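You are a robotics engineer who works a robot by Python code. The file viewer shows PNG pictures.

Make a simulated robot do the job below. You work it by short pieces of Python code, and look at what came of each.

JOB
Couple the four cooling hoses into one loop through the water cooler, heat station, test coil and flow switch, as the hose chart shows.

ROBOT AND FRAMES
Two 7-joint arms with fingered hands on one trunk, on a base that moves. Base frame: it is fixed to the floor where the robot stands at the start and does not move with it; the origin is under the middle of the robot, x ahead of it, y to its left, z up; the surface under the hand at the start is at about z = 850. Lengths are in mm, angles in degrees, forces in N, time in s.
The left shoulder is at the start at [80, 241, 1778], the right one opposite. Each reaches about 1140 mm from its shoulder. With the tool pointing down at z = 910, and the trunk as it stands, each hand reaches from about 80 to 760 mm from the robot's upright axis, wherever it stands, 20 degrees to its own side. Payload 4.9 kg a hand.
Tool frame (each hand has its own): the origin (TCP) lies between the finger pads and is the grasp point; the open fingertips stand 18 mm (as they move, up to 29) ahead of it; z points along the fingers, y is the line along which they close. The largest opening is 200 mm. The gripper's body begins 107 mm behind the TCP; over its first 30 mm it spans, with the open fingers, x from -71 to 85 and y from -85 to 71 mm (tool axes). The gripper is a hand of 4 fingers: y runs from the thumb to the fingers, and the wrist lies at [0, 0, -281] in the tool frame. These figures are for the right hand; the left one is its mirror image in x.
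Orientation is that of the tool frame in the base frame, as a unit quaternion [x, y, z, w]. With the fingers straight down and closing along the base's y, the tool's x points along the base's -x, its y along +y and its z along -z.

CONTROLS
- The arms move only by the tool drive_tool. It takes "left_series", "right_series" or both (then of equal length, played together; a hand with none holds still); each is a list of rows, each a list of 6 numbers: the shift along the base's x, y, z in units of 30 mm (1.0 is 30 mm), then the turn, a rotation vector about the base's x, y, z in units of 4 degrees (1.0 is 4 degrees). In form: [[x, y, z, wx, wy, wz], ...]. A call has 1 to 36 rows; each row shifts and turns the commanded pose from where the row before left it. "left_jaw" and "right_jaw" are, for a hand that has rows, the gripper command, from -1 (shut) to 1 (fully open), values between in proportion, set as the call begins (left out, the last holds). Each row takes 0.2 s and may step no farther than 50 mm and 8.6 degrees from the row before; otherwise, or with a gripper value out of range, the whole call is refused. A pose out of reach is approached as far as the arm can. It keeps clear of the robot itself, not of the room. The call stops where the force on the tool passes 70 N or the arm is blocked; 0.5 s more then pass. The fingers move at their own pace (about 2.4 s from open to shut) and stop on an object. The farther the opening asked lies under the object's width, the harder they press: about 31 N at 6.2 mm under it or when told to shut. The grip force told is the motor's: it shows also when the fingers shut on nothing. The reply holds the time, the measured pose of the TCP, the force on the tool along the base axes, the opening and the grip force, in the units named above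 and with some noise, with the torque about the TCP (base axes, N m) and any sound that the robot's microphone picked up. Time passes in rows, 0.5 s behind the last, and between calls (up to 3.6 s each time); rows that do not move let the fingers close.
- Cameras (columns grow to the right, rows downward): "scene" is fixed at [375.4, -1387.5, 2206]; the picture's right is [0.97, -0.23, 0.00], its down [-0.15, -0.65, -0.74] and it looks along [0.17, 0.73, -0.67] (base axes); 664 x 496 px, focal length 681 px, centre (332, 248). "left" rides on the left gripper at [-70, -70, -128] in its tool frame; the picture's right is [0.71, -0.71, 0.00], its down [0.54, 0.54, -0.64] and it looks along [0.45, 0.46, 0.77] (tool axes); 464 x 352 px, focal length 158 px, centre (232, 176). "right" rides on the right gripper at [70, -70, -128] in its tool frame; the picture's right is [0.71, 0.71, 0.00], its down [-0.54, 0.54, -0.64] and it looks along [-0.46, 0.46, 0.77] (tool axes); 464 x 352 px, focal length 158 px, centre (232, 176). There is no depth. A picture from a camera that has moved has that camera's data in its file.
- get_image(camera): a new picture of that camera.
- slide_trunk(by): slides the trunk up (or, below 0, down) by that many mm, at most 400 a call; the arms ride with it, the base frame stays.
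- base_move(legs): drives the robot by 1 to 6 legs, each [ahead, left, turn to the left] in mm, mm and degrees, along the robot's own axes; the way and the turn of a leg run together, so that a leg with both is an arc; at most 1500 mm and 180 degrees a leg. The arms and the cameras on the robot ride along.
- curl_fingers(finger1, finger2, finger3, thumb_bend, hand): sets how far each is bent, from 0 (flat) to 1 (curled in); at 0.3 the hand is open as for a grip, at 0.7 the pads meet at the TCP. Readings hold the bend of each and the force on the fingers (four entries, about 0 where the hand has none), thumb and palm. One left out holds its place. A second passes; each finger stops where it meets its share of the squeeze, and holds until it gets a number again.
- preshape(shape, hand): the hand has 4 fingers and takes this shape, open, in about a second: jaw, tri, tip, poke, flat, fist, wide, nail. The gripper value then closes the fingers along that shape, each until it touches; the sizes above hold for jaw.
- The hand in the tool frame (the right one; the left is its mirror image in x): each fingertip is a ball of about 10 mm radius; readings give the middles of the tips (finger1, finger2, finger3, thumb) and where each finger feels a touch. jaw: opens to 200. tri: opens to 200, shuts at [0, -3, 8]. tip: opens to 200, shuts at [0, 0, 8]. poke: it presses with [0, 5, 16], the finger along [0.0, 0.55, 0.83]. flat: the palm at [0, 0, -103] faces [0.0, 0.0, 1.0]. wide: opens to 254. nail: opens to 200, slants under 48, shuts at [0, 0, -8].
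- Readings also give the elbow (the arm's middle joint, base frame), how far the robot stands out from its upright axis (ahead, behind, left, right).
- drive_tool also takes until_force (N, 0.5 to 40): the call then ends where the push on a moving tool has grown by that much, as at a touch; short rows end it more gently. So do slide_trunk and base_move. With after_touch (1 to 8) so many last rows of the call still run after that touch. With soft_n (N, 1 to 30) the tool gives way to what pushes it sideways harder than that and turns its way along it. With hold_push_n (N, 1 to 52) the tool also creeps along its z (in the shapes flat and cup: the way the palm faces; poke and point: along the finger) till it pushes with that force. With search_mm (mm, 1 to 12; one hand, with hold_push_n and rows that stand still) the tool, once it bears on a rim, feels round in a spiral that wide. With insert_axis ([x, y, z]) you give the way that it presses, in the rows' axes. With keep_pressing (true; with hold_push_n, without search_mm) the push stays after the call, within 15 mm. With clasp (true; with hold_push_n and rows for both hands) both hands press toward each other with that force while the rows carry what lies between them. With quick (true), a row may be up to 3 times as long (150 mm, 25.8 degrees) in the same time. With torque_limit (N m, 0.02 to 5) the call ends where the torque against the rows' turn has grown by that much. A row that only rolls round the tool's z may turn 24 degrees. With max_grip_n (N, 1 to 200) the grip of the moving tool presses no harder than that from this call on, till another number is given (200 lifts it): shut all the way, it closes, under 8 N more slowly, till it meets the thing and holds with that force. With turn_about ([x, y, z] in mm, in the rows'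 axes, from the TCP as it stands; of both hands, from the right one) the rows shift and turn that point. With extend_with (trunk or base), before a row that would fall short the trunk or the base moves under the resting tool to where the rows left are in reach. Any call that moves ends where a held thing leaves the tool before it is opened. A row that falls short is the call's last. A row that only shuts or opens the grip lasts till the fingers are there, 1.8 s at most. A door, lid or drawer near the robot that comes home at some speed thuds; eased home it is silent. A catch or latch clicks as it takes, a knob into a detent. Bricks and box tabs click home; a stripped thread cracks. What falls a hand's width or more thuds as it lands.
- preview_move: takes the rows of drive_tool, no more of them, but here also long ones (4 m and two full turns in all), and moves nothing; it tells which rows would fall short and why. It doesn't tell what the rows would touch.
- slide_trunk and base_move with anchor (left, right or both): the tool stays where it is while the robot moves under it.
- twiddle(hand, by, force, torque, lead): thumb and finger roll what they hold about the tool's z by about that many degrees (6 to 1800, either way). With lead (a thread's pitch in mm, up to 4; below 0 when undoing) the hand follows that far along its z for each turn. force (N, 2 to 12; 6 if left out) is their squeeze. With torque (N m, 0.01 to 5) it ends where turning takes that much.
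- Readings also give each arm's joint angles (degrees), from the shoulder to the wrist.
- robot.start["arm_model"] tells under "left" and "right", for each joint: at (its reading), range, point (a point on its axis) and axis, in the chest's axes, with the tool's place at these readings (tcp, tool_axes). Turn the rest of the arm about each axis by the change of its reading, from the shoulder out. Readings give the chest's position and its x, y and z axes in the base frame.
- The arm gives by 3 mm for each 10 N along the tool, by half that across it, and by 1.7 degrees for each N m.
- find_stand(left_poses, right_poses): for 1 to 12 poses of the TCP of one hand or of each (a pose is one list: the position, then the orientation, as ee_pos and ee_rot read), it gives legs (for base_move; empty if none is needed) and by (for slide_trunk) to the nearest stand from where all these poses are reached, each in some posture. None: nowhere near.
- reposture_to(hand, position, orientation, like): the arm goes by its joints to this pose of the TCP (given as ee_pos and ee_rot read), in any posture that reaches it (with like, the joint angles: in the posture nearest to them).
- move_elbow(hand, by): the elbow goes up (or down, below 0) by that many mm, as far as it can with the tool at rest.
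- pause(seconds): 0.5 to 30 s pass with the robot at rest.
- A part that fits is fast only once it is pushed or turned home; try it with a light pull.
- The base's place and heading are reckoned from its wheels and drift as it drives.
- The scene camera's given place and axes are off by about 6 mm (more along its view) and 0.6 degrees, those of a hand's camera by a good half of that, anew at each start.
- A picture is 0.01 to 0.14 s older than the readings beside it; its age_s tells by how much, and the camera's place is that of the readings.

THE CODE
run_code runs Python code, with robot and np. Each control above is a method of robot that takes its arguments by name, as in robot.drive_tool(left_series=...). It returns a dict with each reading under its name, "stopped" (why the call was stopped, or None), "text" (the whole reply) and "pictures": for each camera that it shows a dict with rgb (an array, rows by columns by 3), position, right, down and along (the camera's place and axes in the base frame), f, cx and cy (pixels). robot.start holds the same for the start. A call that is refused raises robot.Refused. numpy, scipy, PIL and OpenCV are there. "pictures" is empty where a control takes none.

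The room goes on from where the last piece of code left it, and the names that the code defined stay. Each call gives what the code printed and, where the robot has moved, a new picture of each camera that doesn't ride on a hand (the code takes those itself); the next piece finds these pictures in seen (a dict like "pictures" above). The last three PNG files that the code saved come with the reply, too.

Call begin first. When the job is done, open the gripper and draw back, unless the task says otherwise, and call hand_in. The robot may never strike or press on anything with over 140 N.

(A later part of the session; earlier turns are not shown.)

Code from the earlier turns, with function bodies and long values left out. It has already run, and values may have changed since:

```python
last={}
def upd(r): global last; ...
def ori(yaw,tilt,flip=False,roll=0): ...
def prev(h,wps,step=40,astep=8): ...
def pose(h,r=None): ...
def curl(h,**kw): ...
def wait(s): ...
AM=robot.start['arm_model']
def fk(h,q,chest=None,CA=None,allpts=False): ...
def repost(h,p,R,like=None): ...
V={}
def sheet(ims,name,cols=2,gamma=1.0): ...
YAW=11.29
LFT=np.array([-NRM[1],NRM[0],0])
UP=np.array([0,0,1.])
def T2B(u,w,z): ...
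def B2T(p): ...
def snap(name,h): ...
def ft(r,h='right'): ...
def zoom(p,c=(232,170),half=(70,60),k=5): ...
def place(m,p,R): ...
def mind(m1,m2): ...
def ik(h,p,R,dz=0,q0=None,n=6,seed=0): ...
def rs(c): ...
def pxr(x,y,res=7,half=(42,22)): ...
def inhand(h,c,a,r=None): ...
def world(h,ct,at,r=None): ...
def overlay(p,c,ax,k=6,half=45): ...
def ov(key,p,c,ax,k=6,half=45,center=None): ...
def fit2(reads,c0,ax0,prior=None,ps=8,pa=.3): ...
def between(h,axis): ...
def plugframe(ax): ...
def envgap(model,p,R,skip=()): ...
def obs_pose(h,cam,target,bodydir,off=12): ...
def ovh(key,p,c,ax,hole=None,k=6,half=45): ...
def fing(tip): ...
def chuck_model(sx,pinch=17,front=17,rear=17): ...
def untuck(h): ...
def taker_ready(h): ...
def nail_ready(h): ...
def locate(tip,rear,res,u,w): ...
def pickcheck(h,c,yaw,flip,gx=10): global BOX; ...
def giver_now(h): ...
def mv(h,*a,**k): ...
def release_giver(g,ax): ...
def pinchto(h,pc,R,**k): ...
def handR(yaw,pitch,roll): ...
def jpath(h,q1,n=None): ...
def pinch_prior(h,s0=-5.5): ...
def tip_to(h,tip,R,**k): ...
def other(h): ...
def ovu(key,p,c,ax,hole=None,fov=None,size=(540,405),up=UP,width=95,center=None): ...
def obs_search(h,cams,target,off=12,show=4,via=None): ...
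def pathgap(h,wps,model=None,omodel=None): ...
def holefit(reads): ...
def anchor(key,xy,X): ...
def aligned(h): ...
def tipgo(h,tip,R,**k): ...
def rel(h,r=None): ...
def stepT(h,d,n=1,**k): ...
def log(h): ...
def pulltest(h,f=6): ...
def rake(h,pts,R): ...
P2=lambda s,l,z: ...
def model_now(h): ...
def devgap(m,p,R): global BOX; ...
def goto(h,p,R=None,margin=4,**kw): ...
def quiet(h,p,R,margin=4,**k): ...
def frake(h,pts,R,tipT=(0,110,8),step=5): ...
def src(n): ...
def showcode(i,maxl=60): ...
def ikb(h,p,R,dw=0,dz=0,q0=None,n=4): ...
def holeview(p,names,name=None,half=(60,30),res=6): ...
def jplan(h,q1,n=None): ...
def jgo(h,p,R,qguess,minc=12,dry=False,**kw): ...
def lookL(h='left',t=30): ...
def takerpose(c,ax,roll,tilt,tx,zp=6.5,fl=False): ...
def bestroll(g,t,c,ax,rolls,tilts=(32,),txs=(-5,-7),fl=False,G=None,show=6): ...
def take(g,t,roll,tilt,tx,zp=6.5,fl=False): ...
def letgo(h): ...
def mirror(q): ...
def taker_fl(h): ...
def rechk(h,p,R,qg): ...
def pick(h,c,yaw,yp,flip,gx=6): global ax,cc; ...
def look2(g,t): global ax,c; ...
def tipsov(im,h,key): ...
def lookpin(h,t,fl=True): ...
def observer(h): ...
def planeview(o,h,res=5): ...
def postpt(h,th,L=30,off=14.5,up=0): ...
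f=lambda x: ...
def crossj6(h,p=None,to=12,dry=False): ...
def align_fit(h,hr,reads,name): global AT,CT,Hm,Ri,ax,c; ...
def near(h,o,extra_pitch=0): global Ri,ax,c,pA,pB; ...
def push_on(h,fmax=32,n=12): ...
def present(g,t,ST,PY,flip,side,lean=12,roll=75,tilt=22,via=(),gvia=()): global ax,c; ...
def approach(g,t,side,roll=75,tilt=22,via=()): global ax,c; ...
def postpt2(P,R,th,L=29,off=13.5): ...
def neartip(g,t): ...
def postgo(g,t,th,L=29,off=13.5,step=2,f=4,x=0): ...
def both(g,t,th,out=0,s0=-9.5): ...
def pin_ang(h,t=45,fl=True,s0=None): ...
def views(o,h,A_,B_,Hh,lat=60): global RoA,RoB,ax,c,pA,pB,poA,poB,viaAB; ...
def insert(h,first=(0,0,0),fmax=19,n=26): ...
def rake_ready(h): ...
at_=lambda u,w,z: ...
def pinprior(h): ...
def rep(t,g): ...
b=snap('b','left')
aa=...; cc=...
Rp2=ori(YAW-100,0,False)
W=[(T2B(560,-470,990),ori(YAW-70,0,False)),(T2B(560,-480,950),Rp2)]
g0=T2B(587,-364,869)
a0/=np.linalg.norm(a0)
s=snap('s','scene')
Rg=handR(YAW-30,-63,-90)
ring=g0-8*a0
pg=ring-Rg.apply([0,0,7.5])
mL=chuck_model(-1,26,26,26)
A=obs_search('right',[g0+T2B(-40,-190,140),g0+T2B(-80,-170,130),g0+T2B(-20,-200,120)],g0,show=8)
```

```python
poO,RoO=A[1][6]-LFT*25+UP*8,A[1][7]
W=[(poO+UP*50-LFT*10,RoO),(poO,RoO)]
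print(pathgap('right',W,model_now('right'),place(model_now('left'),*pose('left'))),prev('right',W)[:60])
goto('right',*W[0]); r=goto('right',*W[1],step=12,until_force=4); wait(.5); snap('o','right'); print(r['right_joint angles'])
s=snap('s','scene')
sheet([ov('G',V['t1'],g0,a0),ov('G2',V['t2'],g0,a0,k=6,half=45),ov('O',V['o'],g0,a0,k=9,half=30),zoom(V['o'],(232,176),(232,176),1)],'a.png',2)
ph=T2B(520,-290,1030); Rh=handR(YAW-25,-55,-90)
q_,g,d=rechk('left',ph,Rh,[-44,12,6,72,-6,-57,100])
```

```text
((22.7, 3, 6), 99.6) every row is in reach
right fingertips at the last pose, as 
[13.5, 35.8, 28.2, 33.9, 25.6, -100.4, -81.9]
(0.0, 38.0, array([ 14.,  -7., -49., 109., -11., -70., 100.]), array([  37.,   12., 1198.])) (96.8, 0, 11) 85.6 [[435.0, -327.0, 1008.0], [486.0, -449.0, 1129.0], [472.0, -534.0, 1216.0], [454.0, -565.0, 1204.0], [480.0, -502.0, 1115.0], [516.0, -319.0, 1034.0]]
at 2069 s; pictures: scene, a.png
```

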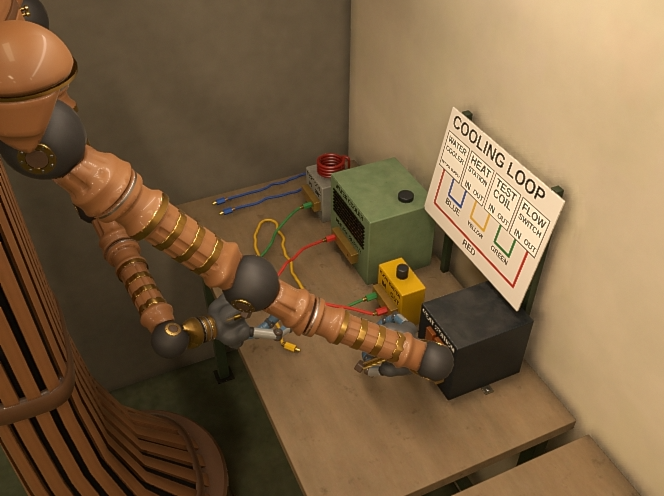

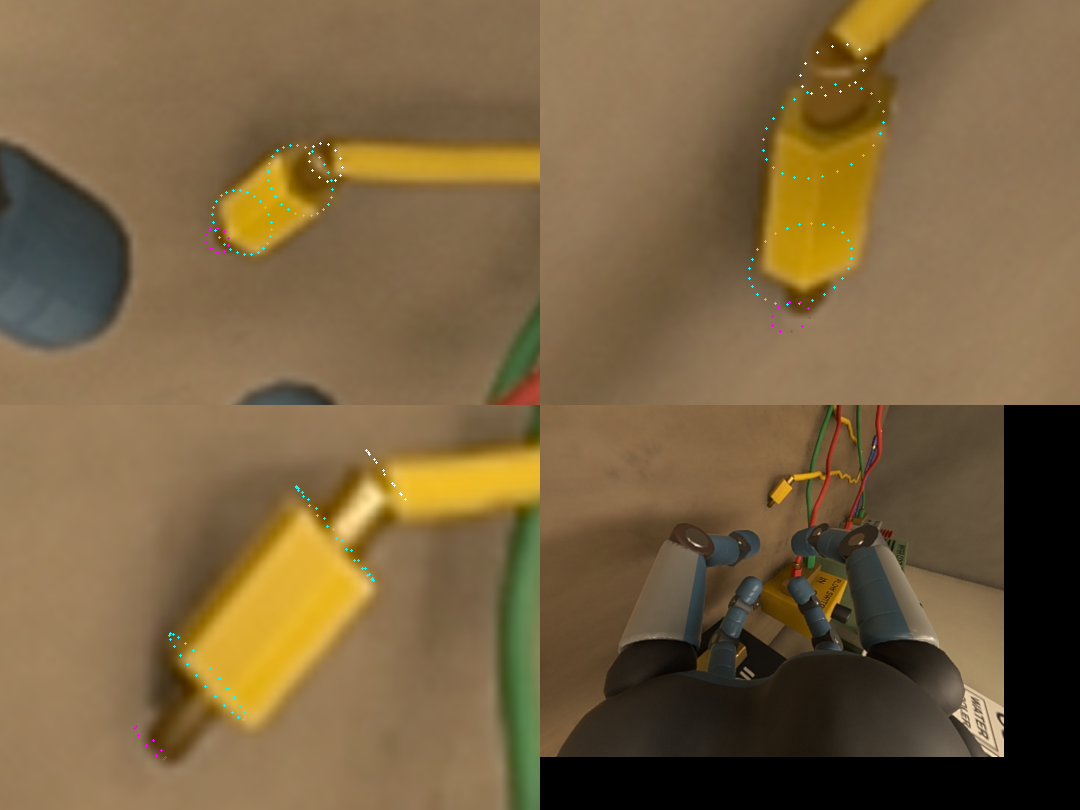

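```python
cc,aa=fit2({'G':[(-24.5,326,158),(-14,303,175),(14,243,222)],'G2':[(-24.5,297,50),(-14,297,112),(28,262,302)],'O':[(28,162,345),(14,213,288),(-14,338,140),(-24.5,385,85)]},g0,a0,ps=20,pa=1)
print(B2T(cc),B2T(aa),'tip',B2T(cc+28*aa),'rear',B2T(cc-24.5*aa),np.degrees(np.arcsin(aa[2])),np.degrees(np.arctan2(*B2T(aa)[1::-1])))
g0,a0=cc.copy(),aa.copy()
pw=T2B(540,-90,1050); Rw=handR(YAW+5,-12,-90)
jgo('left',pw,Rw,[3.7,-20,-23,98,40,22,40],dry=True)
print(prev('left',[(pw,Rw)])[:100])
```

```text
fit [ 646.99 -240.03  868.61] [ 0.8  -0.24 -0.55] res [-2.6 -1.  -2.9 -0.2 -2.7 -0.9 -1.6  1.7  2.1  2.2 -1.   2.   1.   0.   1.8 -1.8  2.1 -1.3  2.4 -2.1  0.   0.1 -0.  -0.   0. ]
[ 587.48 -362.05  868.61] [ 0.74 -0.39 -0.55] tip [ 608.2  -373.01  853.29] rear [ 569.35 -352.45  882.01] -33.16077342975707 -27.889978465604944
target (0.0, 41.0, array([  1., -25., -21., 103.,  87.,  25.,  -0.]), array([-104.,   33., 1225.]))
gaps (96.8, 0, 11) 108.3 zmin 1008.0
every row is in reach
left fingertips at the last pose, as now bent (base frame): [[561.0, 21.0, 107
at 2069 s; pictures: scene
```

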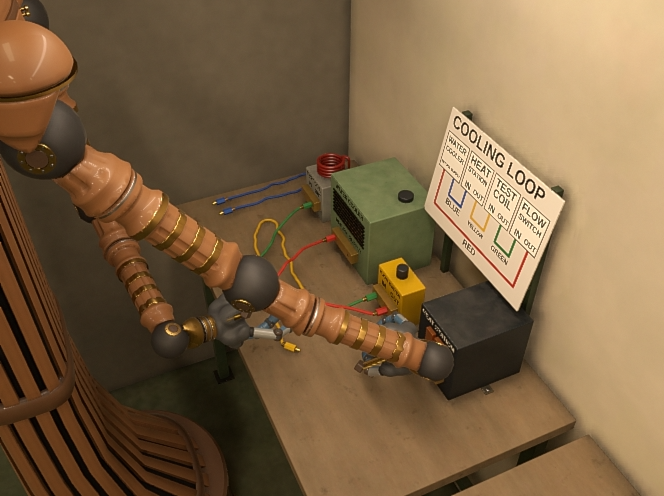

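```python
r=jgo('left',pw,Rw,[3.7,-20,-23,98,40,22,40])
pv_=T2B(540,-120,1030); Rv=handR(YAW-10,-55,-90)
jgo('left',pv_,Rv,[-20,0,-10,100,0,-60,95],dry=True)
q_,g,d=rechk('left',pv_,Rv,[-20,0,-10,100,0,-60,95])
```

```text
target (0.0, 41.0, array([  1., -25., -21., 103.,  87.,  25.,  -0.]), array([-104.,   33., 1225.]))
gaps (96.8, 0, 11) 108.3 zmin 1008.0
[3.1, -25.3, -22.1, 103.0, 85.9, 24.1, 0.3] [ 551.27  -85.28 1048.6 ]
target (0.0, 30.0, array([ 19., -15., -33., 117., -10., -69.,  92.]), array([ -19.,    2., 1202.]))
gaps (135.9, 0, 11) 175.7 zmin 1035.0
(0.0, 30.0, array([ 19., -15., -33., 117., -10., -69.,  92.]), array([ -19.,    2., 1202.])) (135.9, 0, 11) 175.7 [[546.0, -88.0, 1050.0], [574.0, -177.0, 1118.0], [572.0, -241.0, 1129.0], [564.0, -252.0, 1096.0], [556.0, -196.0, 1052.0]]
at 2073 s; pictures: scene
```

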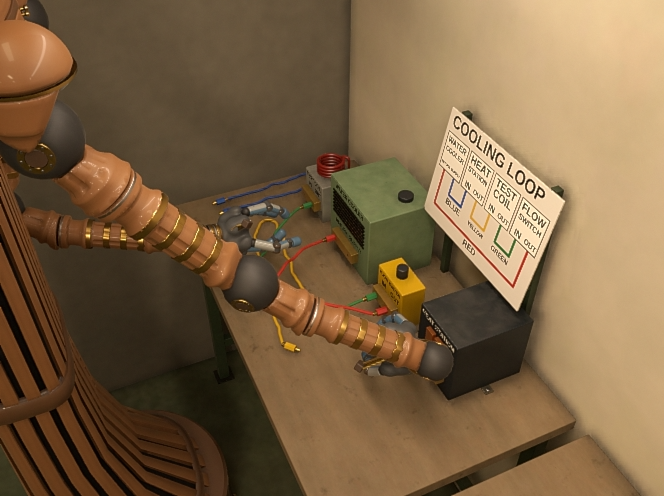

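```python
try: r=repost('left',pv_,Rv,q_)
except robot.Refused as e:
    print(e); r=jgo('left',pv_,Rv,[-20,0,-10,100,0,-60,95])
curl('left',finger1=0.625,finger2=0.635,finger3=0.635,thumb_bend=0.635); ft(wait(1.5),'left')
Rg=handR(YAW-28,-63,-90); ring=g0-7*a0; pg=ring-Rg.apply([0,0,7.5])
W=[(pg-Rg.apply([0,0,110])+LFT*40,Rg),(pg-Rg.apply([0,0,55]),Rg)]
gp=pathgap('left',W,model_now('left'),place(model_now('right'),*pose('right'))); pv=prev('left',W+[(pg,Rg)]); print(gp,pv[:80],envgap(model_now('left'),pg,Rg))
if gp[1]>15 and pv.startswith('every') and last['left_joint angles'][5]<0:
    mv('left',*W[0]); r=mv('left',*W[1],step=10,fine=True,until_force=4); wait(.5); print(r['left_joint angles'])
    b=snap('b','left'); o=snap('o','right')
    sheet([tipsov(ov('T',b,g0,a0),'left','T'),ov('O',o,g0,a0),zoom(b,(232,150),(135,101),2),zoom(o,(232,150),(135,101),2)],'a.png',2)
```

```text
stopped (left hand): the arm was blocked (forearm on the robot's body); the commanded pose is now the measured one [605.5, -78.5, 1127.0] [9.7, -23.3, -26.9, 107.0, 64.7, -0.8, 19.5] [-80.5, -3.7, 1219.8]
  bend [0.62, 0.63, 0.63, 0.63] tips [[-30.0, -0.4, 7.4], [0.1, 28.2, 8.3], [27.9, 0.4, 7.9], [0.4, -26.3, 8.3]] F [0.0, 0.0, 0.0, 0.0, 0.0, 0.0] ft [0.3, -0.1, 0.0] z 1128.0
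((47.3, 2, 11), 68.1) every row is in reach
left fingertips at the last pose, as now bent (base frame) (-1.7, 2, 11)
STOPPED stopped in row 2 (left hand): the arm was blocked (arm near the robot's body); the commanded pose is now the measured one
  goto err [ 5.37 19.04 29.37] 11.8 ["left joints allow a turn about the tool's z of: [350.0, 0.0]", 'the left forearm leant on something, up to 31 N', 'hardest press of base, trunk or arm so far: 75 N', 'stops so far: 5, the hardest at 89 N', "stopped in row 2 (left hand): the arm was blocked (arm near the robot's body); the commanded pose is now the measured one"]
[0.6, 10.2, -48.6, 85.1, -2.1, -66.6, 112.1]
at 2097 s; hardest press of base, trunk or arm so far: 75 N; pictures: scene, a.png
```

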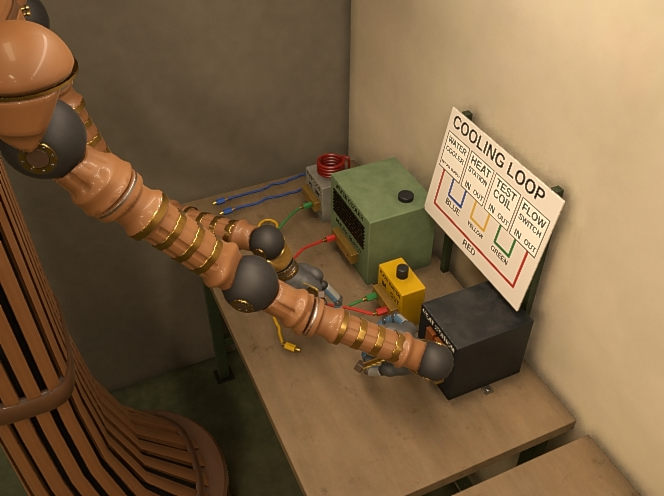

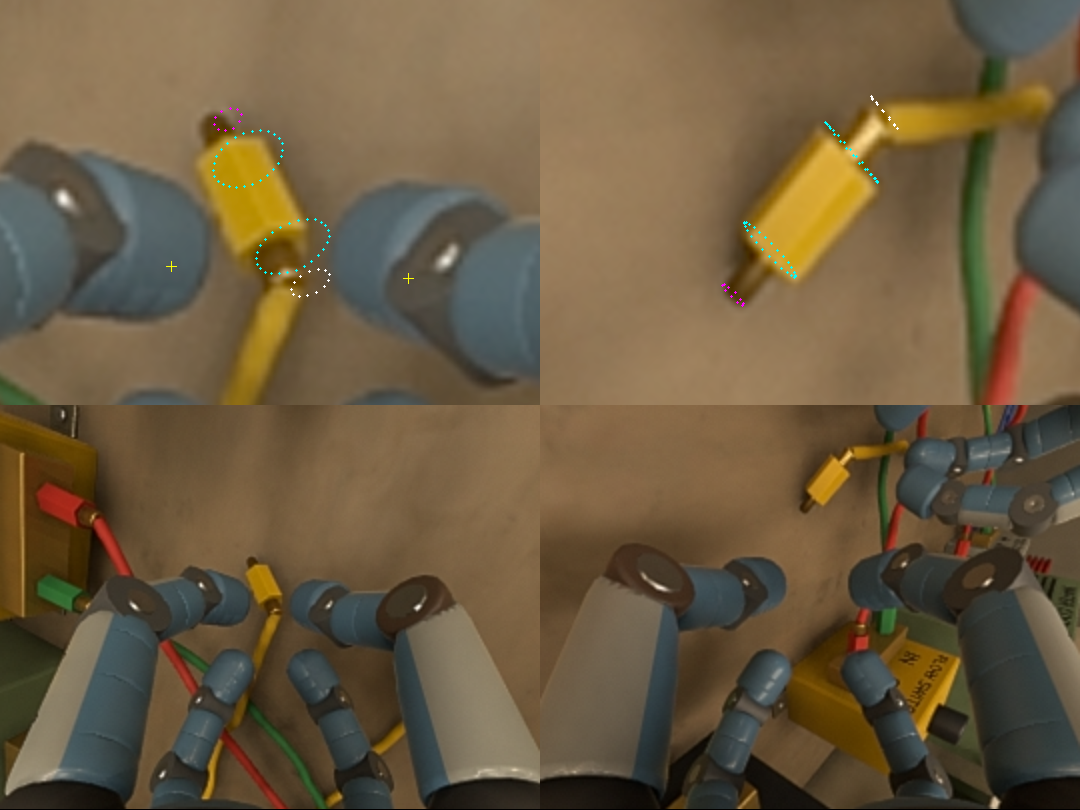

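```python
def bodygap(h,q=None):
    q=last[h+'_joint angles'] if q is None else q
    P=fk(h,q,allpts=True); ch=np.array(last['chest position']); CA=np.array(last['chest axes']).T
    sh,el,wr=[CA.T@(P[i]-ch) for i in (1,3,5)]
    fa=min(np.hypot(*(el+(wr-el)*s)[:2]) for s in np.linspace(0,1,11))
    return round(fa),np.round(el),np.round(wr)
print('contact1',bodygap('left',[9.7,-23.3,-26.9,107,64.7,-.8,19.5]))
print('before',bodygap('left',[3.1,-25.3,-22.1,103,85.9,24.1,.3]),bodygap('left',[3.7,-28.3,-23.1,98.6,68.6,22.1,23.1]),bodygap('left',[-6.2,7,-76.9,76.5,111.9,92.4,15.8]),bodygap('left',[-34.3,25.3,-66.7,49.8,133.5,93,34.8]))
print('now',bodygap('left'))
r=upd(robot.move_elbow(hand='left',by=70)); print(r['stopped'],r['left_joint angles'],bodygap('left'),B2T(r['left_ee_pos']))
print([l for l in r['text'].split('\n') if 'leant' in l or 'stop' in l])
```

```text
contact1 (168, array([ -63.,  195., -425.]), array([ 328.,   76., -493.]))
before (174, array([ -81.,  214., -420.]), array([ 295.,   79., -535.])) (159, array([-103.,  210., -412.]), array([ 253.,   71., -573.])) (163, array([ 134.,  191., -442.]), array([ 197., -199., -567.])) (232, array([ 223.,   91., -396.]), array([ 265., -258., -617.]))
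now (275, array([ 181.,  208., -434.]), array([ 463.,  -95., -461.]))
None [19.3, 36.6, -99.1, 85.1, 14.5, -63.5, 144.8] (408, array([ 334.,  286., -361.]), array([ 462.,  -96., -461.])) [ 556.13 -346.99  929.  ]
['stops so far: 5, the hardest at 89 N']
at 2099 s; hardest press of base, trunk or arm so far: 75 N; pictures: scene
```

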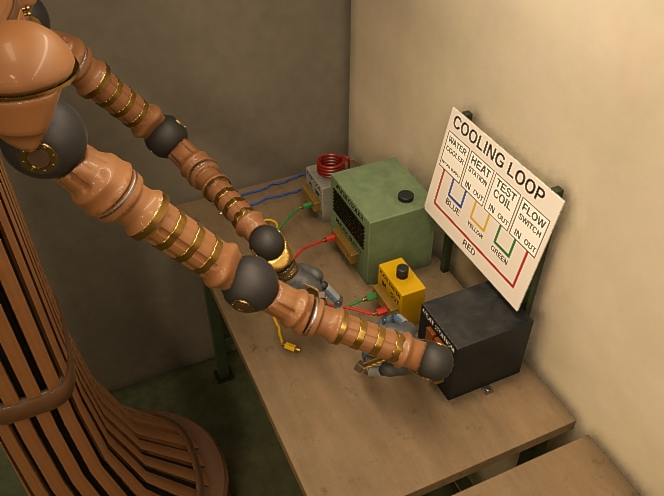

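```python
Rg=handR(YAW-28,-66,-90); pg=g0-7*a0-Rg.apply([0,0,7.5])
r=goto('left',pg-Rg.apply([0,0,32]),Rg,step=5,fine=True,until_force=2); wait(.5); print(r['stopped'],r['left_joint angles'],bodygap('left')[0])
b=snap('b','left'); o=snap('o','right')
sheet([tipsov(ov('T',b,g0,a0),'left','T'),tipsov(ov('O',o,g0,a0,center=g0-a0*12),'left','O')],'a.png',2)
print(inhand('left',g0,a0))
```

```text
None [15.0, 37.8, -96.6, 79.3, 18.7, -61.6, 143.5] 417
(array([-3.74, -0.71, 46.05]), array([-0.54,  0.  ,  0.84]))
at 2102 s; hardest press of base, trunk or arm so far: 75 N; pictures: scene, a.png
```

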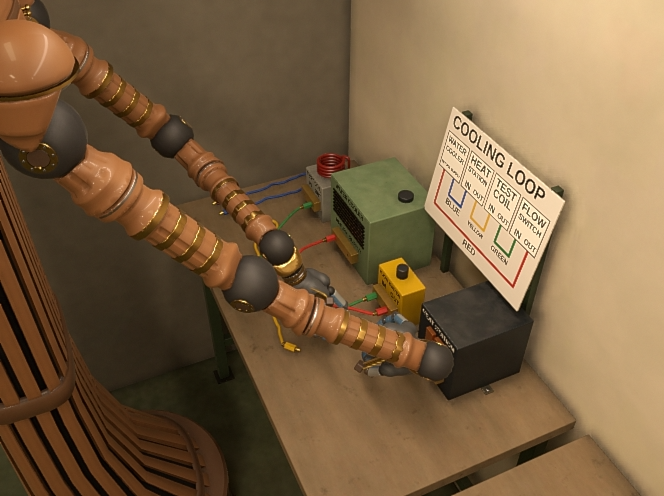

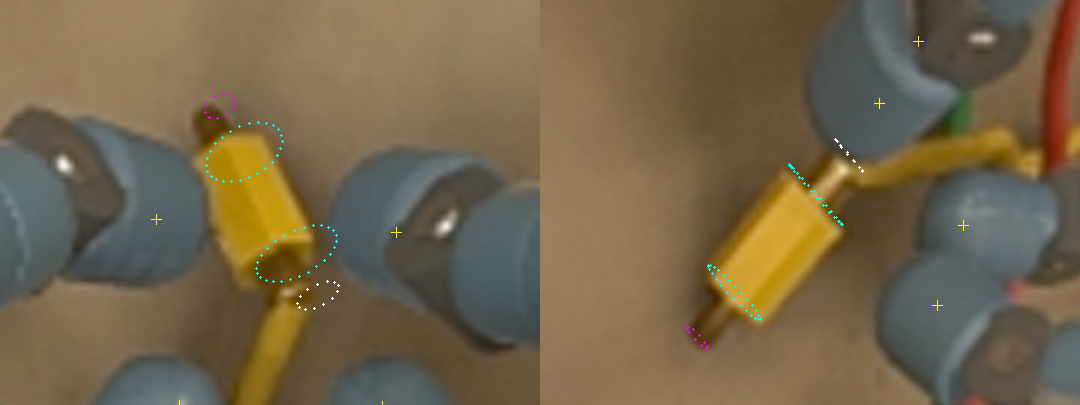

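```python
cc,aa=fit2({'T':[(28,210,120),(-14,279,260),(-24.5,293,296)],'O':[(28,160,338),(14,198,292),(-14,277,195),(-24.5,308,160)]},g0,a0,ps=10,pa=.5)
print(B2T(cc)-B2T(g0),B2T(aa),inhand('left',cc,aa),B2T(cc+28*aa))
sheet([tipsov(ov('T',b,cc,aa),'left','T'),tipsov(ov('O',o,cc,aa,center=g0-a0*12),'left','O')],'a.png',2)
```

```text
fit [ 648.25 -235.08  865.37] [ 0.79 -0.23 -0.56] res [ 0.2 -0.7  0.5 -1.8  2.  -3.2  0.1  0.8 -0.3  1.5 -1.6  1.9 -1.2  1.2  0.1  0.5 -0.3 -0.  -0. ]
[ 2.21  4.61 -3.24] [ 0.73 -0.38 -0.56] (array([-2.22,  4.39, 48.92]), array([-0.52,  0.01,  0.85])) [ 610.21 -368.14  849.61]
at 2102 s; hardest press of base, trunk or arm so far: 75 N; pictures: a.png
```

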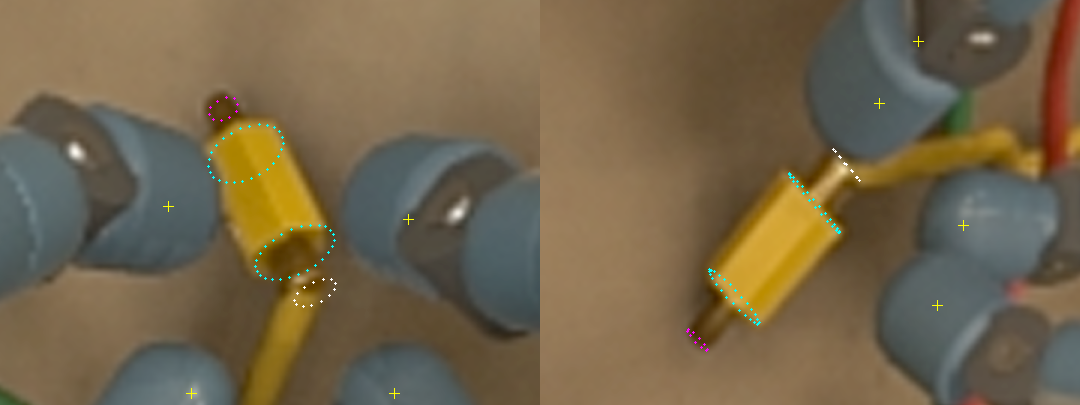

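```python
g1=g0+T2B(1.6,3.8,-2.0); a1=aa.copy()
Rg=handR(YAW-28,-68,-90); pg=g1-6.5*a1-Rg.apply([0,0,8.0])
r=goto('left',pg-Rg.apply([0,0,26]),Rg,step=3,fine=True,until_force=2)
r=quiet('left',pg,Rg,step=2,until_force=2); wait(.5); print(r['stopped'],inhand('left',g1,a1)); ft(last,'left')
b=snap('b','left'); o=snap('o','right')
sheet([tipsov(ov('T',b,g1,a1),'left','T'),tipsov(ov('O',o,g1,a1),'left','O')],'a.png',2)
```

```text
None (array([-3.1 ,  1.55, 14.69]), array([-0.56,  0.01,  0.83]))
  bend [0.62, 0.63, 0.63, 0.63] tips [[-30.0, -0.4, 7.4], [0.1, 28.2, 8.3], [27.9, 0.4, 7.9], [0.4, -26.3, 8.3]] F [0.0, 0.1, 0.1, 0.0, 0.0, 0.0] ft [-0.4, 0.4, -0.7] z 879.1
at 2107 s; hardest press of base, trunk or arm so far: 75 N; pictures: scene, a.png
```

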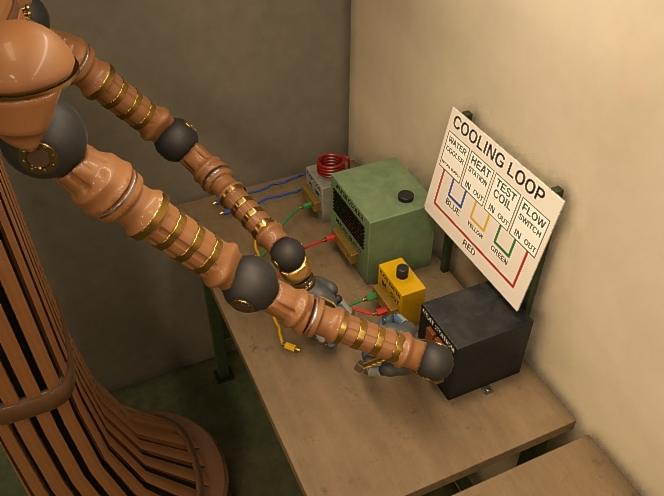

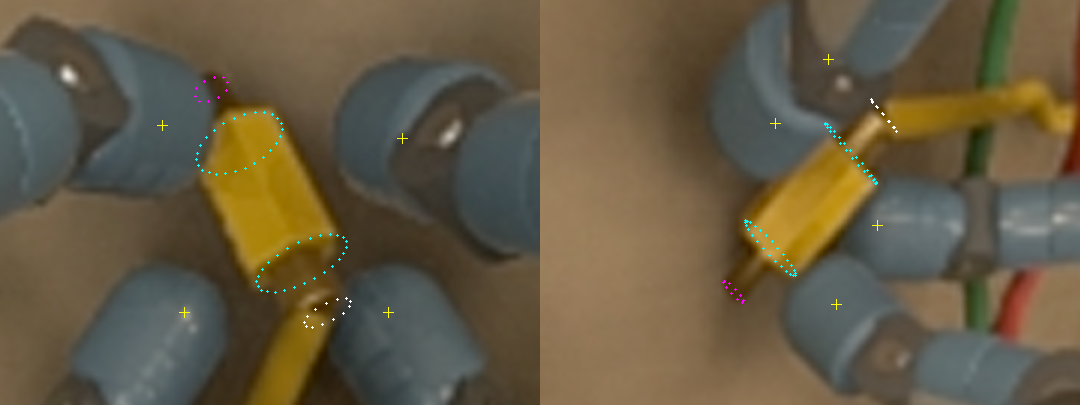

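```python
P,R=pose('left'); r=quiet('left',P+R.apply([0.3,0.8,1.3]),Rg,step=1.5,until_force=2); print(inhand('left',g1,a1))
curl('left',finger2=0.66,thumb_bend=0.66); r=curl('left',finger2=0.76,thumb_bend=0.76); r=wait(.5); ft(r,'left'); print(r.get('left_touch'))
b=snap('b','left'); o=snap('o','right')
sheet([tipsov(ov('T',b,g1,a1),'left','T'),tipsov(ov('O',o,g1,a1),'left','O')],'a.png',2)
```

```text
(array([-4.4 , -0.81, 12.58]), array([-0.55,  0.  ,  0.83]))
  bend [0.62, 0.63, 0.63, 0.72] tips [[-30.0, -0.4, 7.4], [0.1, 23.6, 10.5], [27.5, -0.7, 8.9], [0.4, -5.1, 5.7]] F [0.0, 14.1, 0.5, 0.0, 14.5, 0.0] ft [0.7, -0.6, 0.2] z 876.3
[None, [-0.9, 17.8, 9.6], [25.4, 4.7, 19.1], [-1.7, 1.6, 5.0]]
at 2111 s; hardest press of base, trunk or arm so far: 75 N; pictures: scene, a.png
```

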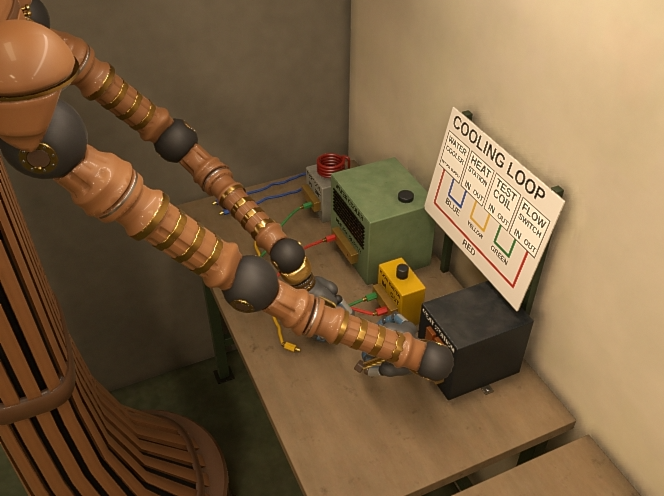

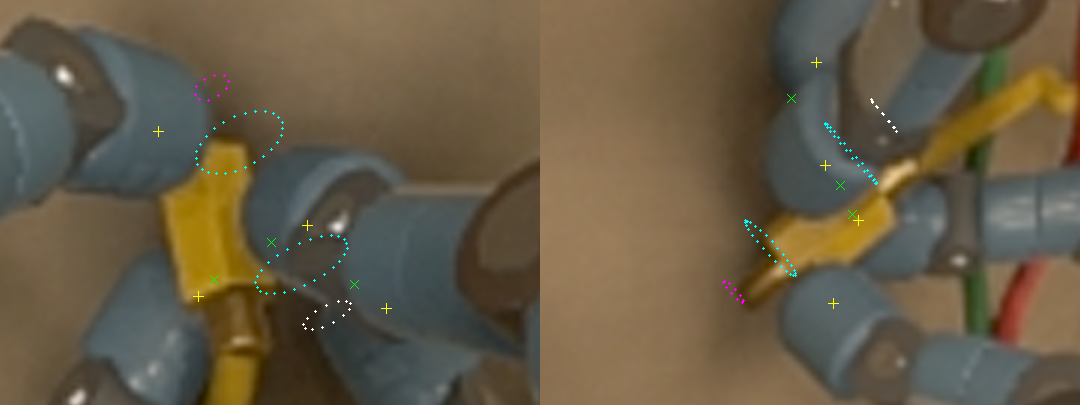

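```python
for tb in (0.705,0.69,0.68):
    r=curl('left',thumb_bend=tb); ft(r,'left'); print(r.get('left_touch'))
    if r['left_fingertips'][1][1]+r['left_fingertips'][3][1]<2: break
wait(.5)
b=snap('b','left'); o=snap('o','right')
sheet([tipsov(ov('T',b,g1,a1),'left','T'),tipsov(ov('O',o,g1,a1),'left','O')],'a.png',2)
```

```text
bend [0.62, 0.68, 0.63, 0.7] tips [[-30.0, -0.4, 7.4], [-0.8, 16.4, 7.2], [27.5, -0.7, 8.9], [0.1, -13.5, 9.4]] F [0.0, 17.7, 0.6, 0.0, 17.9, 0.0] ft [-0.2, -0.1, 1.0] z 876.5
[None, [-0.9, 10.1, 6.6], [24.1, 4.3, 18.9], [-0.1, -4.9, 9.4]]
  bend [0.62, 0.75, 0.65, 0.69] tips [[-31.3, -0.1, 8.0], [0.2, 0.7, -0.9], [23.9, -6.7, 7.7], [0.3, -12.5, 7.6]] F [2.2, 4.8, 0.1, 0.0, 4.6, 0.0] ft [-0.2, 0.4, -0.1] z 876.5
[[-22.8, -2.7, 9.2], [-3.1, -4.7, 1.1], None, [-3.7, -7.2, 6.1]]
at 2114 s; hardest press of base, trunk or arm so far: 75 N; pictures: scene, a.png
```

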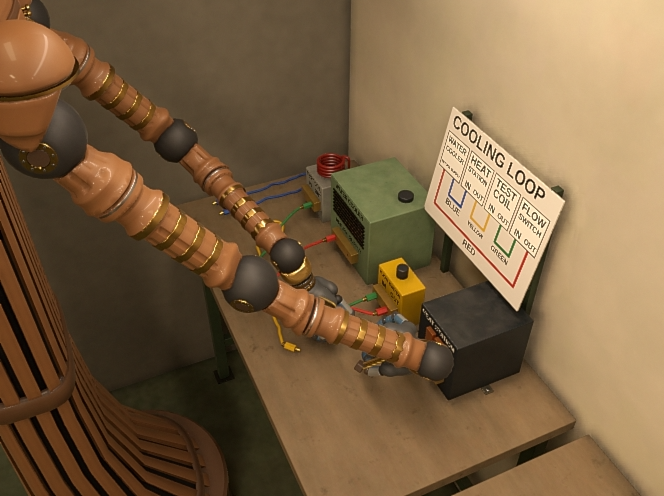

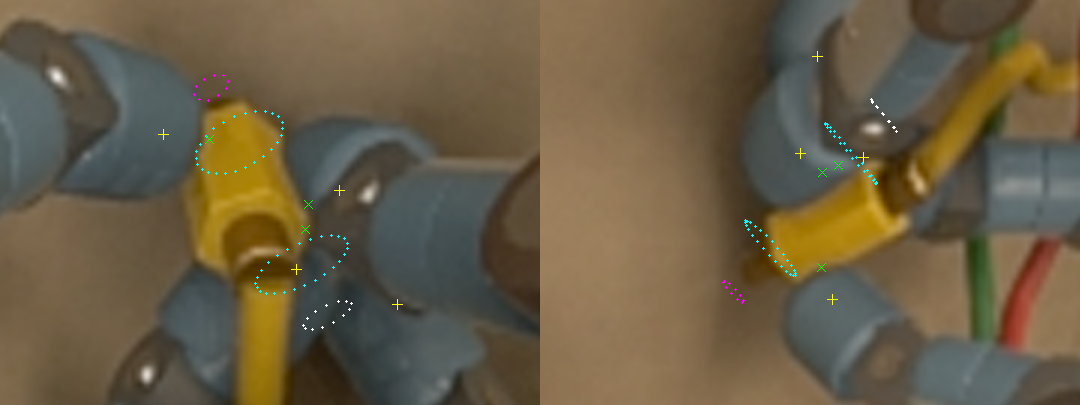

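```python
r=curl('left',finger2=0.68); r=curl('left',finger2=0.635,thumb_bend=0.635,finger1=0.625,finger3=0.635); r=wait(1); ft(r,'left'); print(r.get('left_touch'))
b=snap('b','left'); o=snap('o','right')
sheet([tipsov(ov('T',b,g1,a1),'left','T'),tipsov(ov('O',o,g1,a1),'left','O')],'a.png',2)
```

```text
bend [0.62, 0.63, 0.64, 0.63] tips [[-28.8, 0.3, 8.0], [-0.6, 27.1, 7.3], [26.1, -0.8, 8.4], [-0.3, -25.0, 6.9]] F [0.1, 0.0, 0.0, 0.0, 0.0, 0.0] ft [-0.2, -0.1, 0.1] z 876.7
None
at 2117 s; hardest press of base, trunk or arm so far: 75 N; pictures: scene, a.png
```

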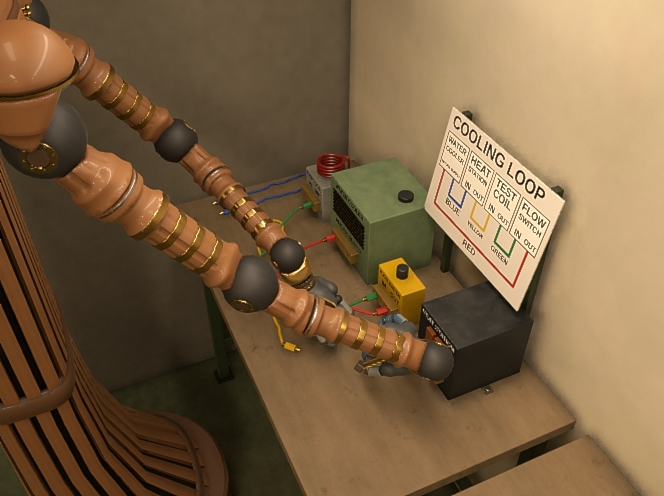

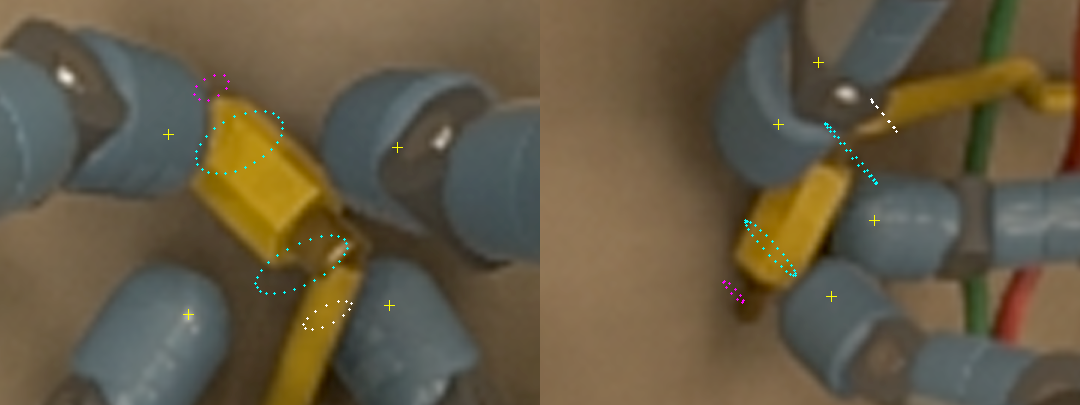

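```python
cc,aa=fit2({'T':[(14,230,137),(-14,305,232),(-24.5,341,260)],'O':[(28,208,314),(14,228,268),(-14,285,172)]},g1,a1,ps=10,pa=.5)
print(B2T(cc),B2T(aa),inhand('left',cc,aa),B2T(cc+28*aa),np.degrees(np.arcsin(aa[2])),np.degrees(np.arctan2(*B2T(aa)[1::-1])))
sheet([tipsov(ov('T',b,cc,aa),'left','T'),tipsov(ov('O',o,cc,aa),'left','O')],'a.png',2)
```

```text
fit [ 651.65 -238.57  865.56] [ 0.85  0.02 -0.53] res [-2.4  2.7  2.2  0.6 -0.7 -1.5  2.4  0.9 -0.3 -0.  -0.7 -2.1  0.4 -0.3 -0.1 -0.5  0. ]
[ 592.33 -361.53  865.56] [ 0.84 -0.15 -0.53] (array([-8.55, -0.87, 15.51]), array([-0.55,  0.26,  0.79])) [ 615.76 -365.75  850.81] -31.7862067743198 -10.224413974708893
at 2117 s; hardest press of base, trunk or arm so far: 75 N; pictures: a.png
```

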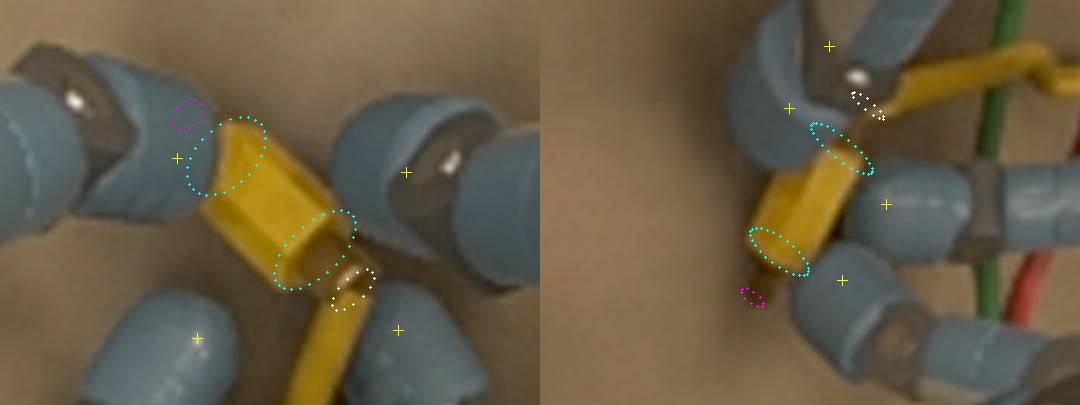

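```python
P,R=pose('left'); r=quiet('left',P+R.apply([-2.0,-2.0,0.5]),R,step=1.5,until_force=2); print(inhand('left',cc,aa))
for f2,tb,f13 in ((0.655,0.65,0.64),(0.672,0.667,0.648),(0.685,0.68,0.653),(0.695,0.69,0.657)):
    r=curl('left',finger2=f2,thumb_bend=tb,finger1=f13,finger3=f13); ft(r,'left'); print(r.get('left_touch'))
    if min(r['left_finger forces'][1],r['left_finger forces'][4])>5: break
wait(.5)
b=snap('b','left'); o=snap('o','right')
sheet([tipsov(ov('T',b,cc,aa),'left','T'),tipsov(ov('O',o,cc,aa),'left','O')],'a.png',2)
```

```text
(array([-7.28,  0.17, 14.77]), array([-0.55,  0.26,  0.79]))
  bend [0.64, 0.65, 0.64, 0.65] tips [[-25.3, 0.2, 8.4], [-0.2, 23.1, 7.9], [25.0, 0.2, 7.4], [0.3, -21.5, 8.1]] F [0.0, 0.0, 0.0, 0.0, 0.1, 0.0] ft [0.3, -0.1, -0.4] z 876.3
None
  bend [0.64, 0.67, 0.64, 0.66] tips [[-25.3, 0.2, 8.4], [-0.8, 16.6, 9.4], [25.0, 0.2, 7.4], [0.3, -20.1, 8.3]] F [0.0, 0.4, 0.0, 0.0, 0.5, 0.0] ft [-0.1, 0.3, -0.2] z 876.4
[None, [-3.0, 7.9, 10.9], None, [0.7, -10.8, 6.5]]
  bend [0.65, 0.67, 0.65, 0.67] tips [[-23.2, -0.7, 8.6], [0.8, 15.5, 9.8], [21.7, 0.1, 7.6], [-0.2, -16.6, 7.7]] F [1.9, 5.8, 0.0, 0.0, 4.0, 0.1] ft [-0.6, -0.4, 1.1] z 876.0
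[[-21.2, 4.1, 20.1], [-0.8, 9.6, 10.7], None, [2.0, -7.7, 7.8]]
  bend [0.65, 0.7, 0.65, 0.66] tips [[-23.6, -4.2, 8.0], [-1.1, 9.5, 7.0], [21.7, 0.1, 7.6], [-0.3, -21.9, 8.7]] F [2.7, 2.3, 0.0, 0.0, 1.5, 0.0] ft [0.4, 1.1, 1.8] z 876.2
[[-19.0, -3.8, 17.6], [-1.5, 2.4, 9.3], None, [0.0, -15.3, 8.4]]
at 2123 s; hardest press of base, trunk or arm so far: 75 N; pictures: scene, a.png
```

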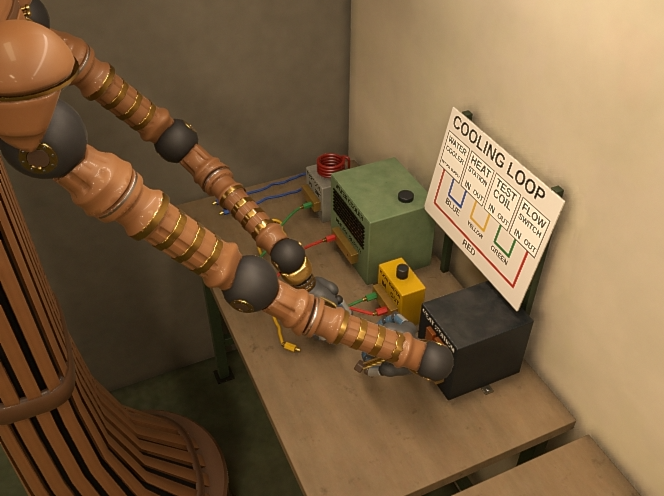

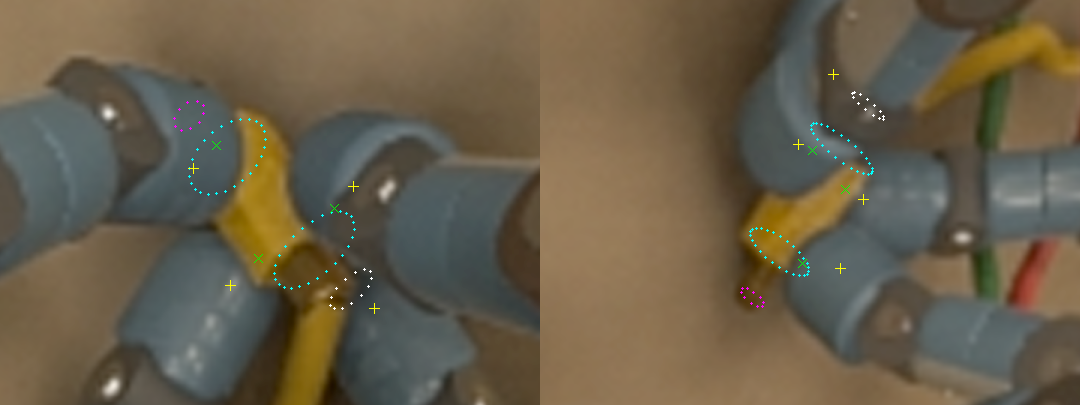

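```python
ft(last,'left'); print(last.get('left_touch'))
r=curl('left',thumb_bend=0.70); ft(r,'left'); print(r.get('left_touch'))
b=snap('b','left'); o=snap('o','right')
sheet([tipsov(ov('T',b,cc,aa),'left','T'),tipsov(ov('O',o,cc,aa),'left','O')],'a.png',2)
```

```text
bend [0.64, 0.67, 0.65, 0.69] tips [[-23.2, 1.4, 8.6], [-1.2, 15.7, 8.4], [21.7, 0.1, 7.6], [-0.1, -14.6, 10.3]] F [1.9, 6.1, 0.0, 0.0, 6.6, 0.0] ft [-0.5, -0.3, 3.2] z 878.2
[[-19.9, 0.0, 18.4], [-1.3, 8.2, 9.8], None, [0.2, -9.6, 9.2]]
  bend [0.63, 0.66, 0.65, 0.7] tips [[-27.0, 7.5, 10.4], [0.1, 19.0, 9.5], [22.8, -0.6, 7.3], [-0.6, -10.6, 9.6]] F [0.1, 6.3, 0.8, 0.0, 7.3, 0.0] ft [-0.7, -0.2, 1.8] z 877.9
[None, [-0.2, 11.9, 9.8], [14.9, 0.6, 4.3], [1.0, -4.9, 10.0]]
at 2124 s; hardest press of base, trunk or arm so far: 75 N; pictures: scene, a.png
```

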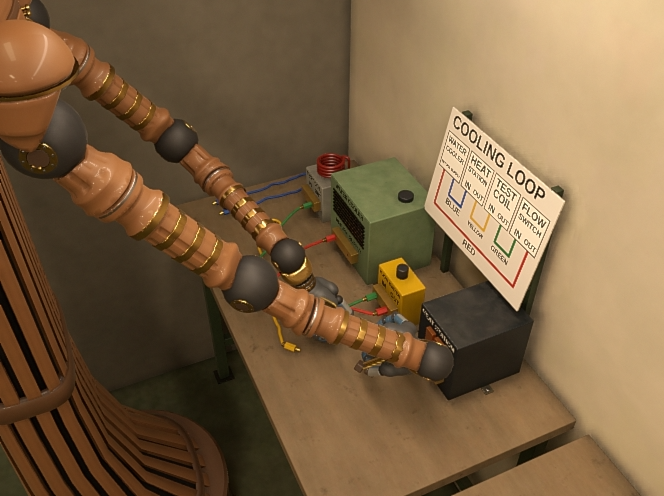

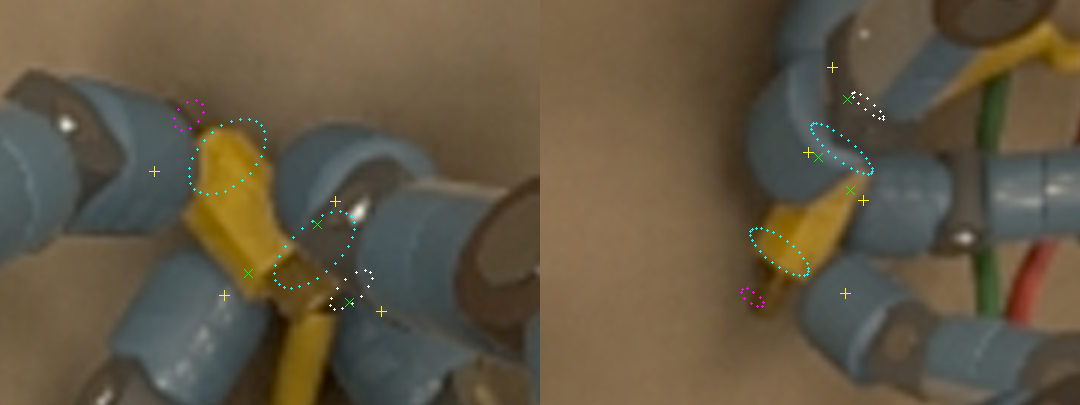

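```python
P,R=pose('left'); r=quiet('left',P+UP*18,R,step=3); ft(r,'left'); print(r.get('left_touch'))
def lk(k=6):
    b=snap('b','left'); o=snap('o','right'); P,R=pose('left'); a_=R.apply([-.4,0,.92]); c_=P+R.apply([0,0,8])+9*a_
    return [tipsov(ov('T',b,c_,a_),'left','T'),tipsov(ov('O',o,c_,a_),'left','O')]
ims=lk()
for f13 in (0.668,0.685):
    r=curl('left',finger1=f13,finger3=f13); ft(r,'left'); print(r.get('left_touch'))
    if min(r['left_finger forces'][1],r['left_finger forces'][4])<2: break
ims+=lk(); sheet(ims,'a.png',2)
```

```text
bend [0.65, 0.64, 0.65, 0.7] tips [[-22.2, -0.2, 8.4], [4.3, 23.4, 10.5], [21.9, 0.6, 8.5], [-0.1, -5.6, 6.8]] F [0.0, 7.3, 0.0, 0.1, 7.5, 0.1] ft [-1.1, -0.5, -0.4] z 896.2
[None, [1.8, 17.1, 9.4], None, [0.8, -0.5, 8.0]]
  bend [0.66, 0.67, 0.65, 0.7] tips [[-20.0, -0.3, 7.5], [4.2, 18.9, 7.0], [20.7, 0.2, 9.0], [0.4, -10.7, 9.5]] F [0.1, 6.2, 1.1, 0.1, 6.7, 0.0] ft [0.5, 0.0, -0.3] z 895.8
[None, [3.8, 11.9, 7.8], [12.7, 1.9, 6.7], [1.2, -4.2, 8.1]]
  bend [0.67, 0.66, 0.67, 0.66] tips [[-16.8, 0.0, 9.2], [2.4, 22.1, 6.9], [14.2, -1.5, 9.5], [0.4, -17.2, 7.3]] F [1.1, 5.2, 5.5, 0.2, 0.0, 0.1] ft [-0.3, -0.5, 0.7] z 895.7
[[-9.3, 4.3, 13.1], [2.3, 15.1, 7.0], [8.0, 2.1, 9.4], None]
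at 2128 s; hardest press of base, trunk or arm so far: 75 N; pictures: scene, a.png
```

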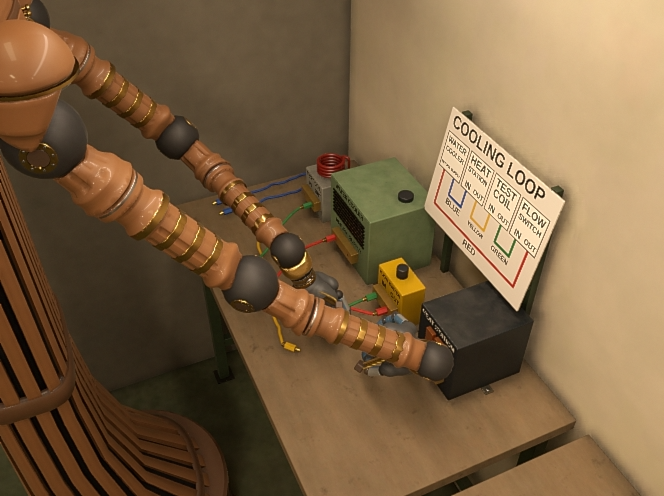

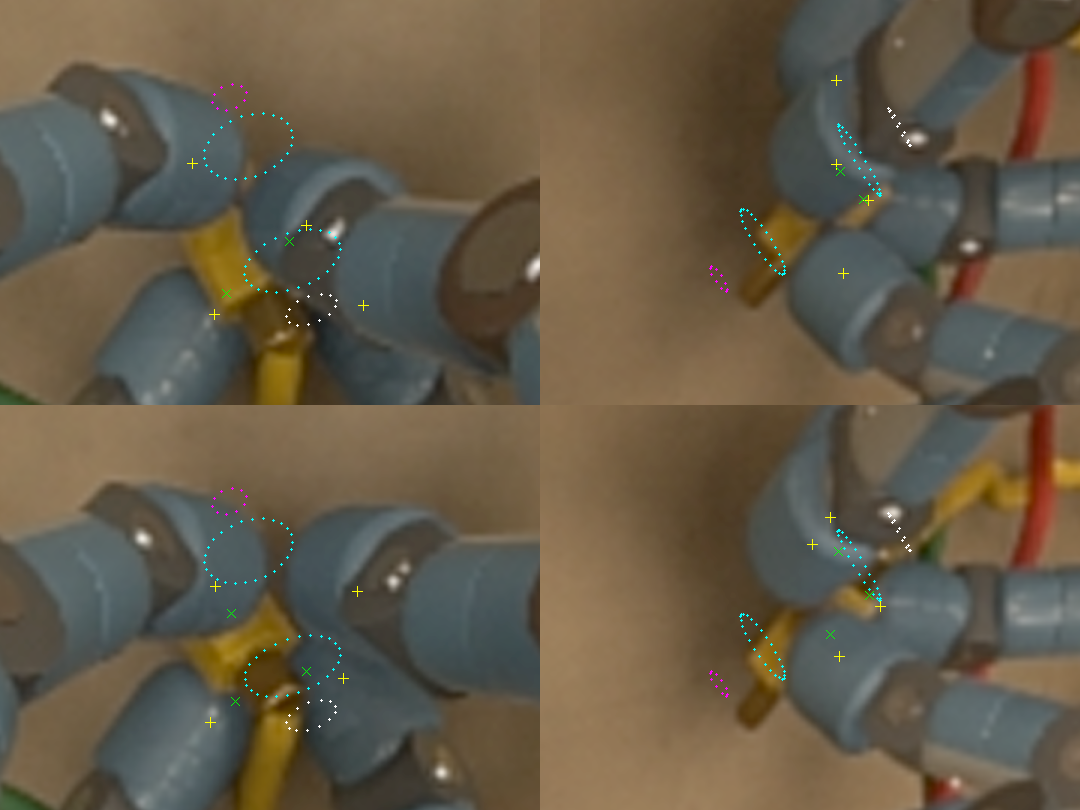

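```python
r=curl('left',finger1=0.69,finger2=0.69,finger3=0.69,thumb_bend=0.70); ft(r,'left'); print(r.get('left_touch'))
ims=lk()
r=curl('left',finger1=0.76,finger2=0.76,finger3=0.76,thumb_bend=0.76); ft(r,'left'); r=wait(1); ft(r,'left'); print(r.get('left_touch'))
ims+=lk(); sheet(ims,'a.png',2)
```

```text
bend [0.67, 0.66, 0.67, 0.7] tips [[-16.0, 0.9, 8.6], [1.5, 18.6, 11.0], [13.7, -5.4, 9.5], [-0.1, -13.2, 9.5]] F [1.7, 5.7, 3.7, 0.0, 4.5, 0.0] ft [-0.2, 1.0, -0.3] z 895.9
[[-7.6, 3.2, 10.1], [0.0, 10.1, 11.6], [7.8, -2.3, 9.7], [-0.4, -6.5, 11.6]]
  bend [0.69, 0.63, 0.68, 0.75] tips [[-13.4, 1.8, 6.4], [-1.2, 23.4, 13.0], [13.1, 4.2, 10.1], [0.1, -1.4, 3.4]] F [6.4, 15.0, 11.8, 0.1, 11.9, 0.0] ft [0.0, -0.4, 1.2] z 896.3
  bend [0.69, 0.63, 0.68, 0.75] tips [[-13.4, 1.8, 6.4], [-1.2, 23.4, 13.0], [13.1, 4.2, 10.1], [0.1, -1.4, 3.4]] F [7.3, 14.5, 12.3, 0.0, 9.0, 0.0] ft [0.6, 0.8, 1.2] z 896.2
[[-8.2, 6.0, 12.8], [-1.2, 17.1, 14.0], [7.0, 6.3, 10.9], [-2.3, 0.5, 13.3]]
at 2131 s; hardest press of base, trunk or arm so far: 75 N; pictures: scene, a.png
```

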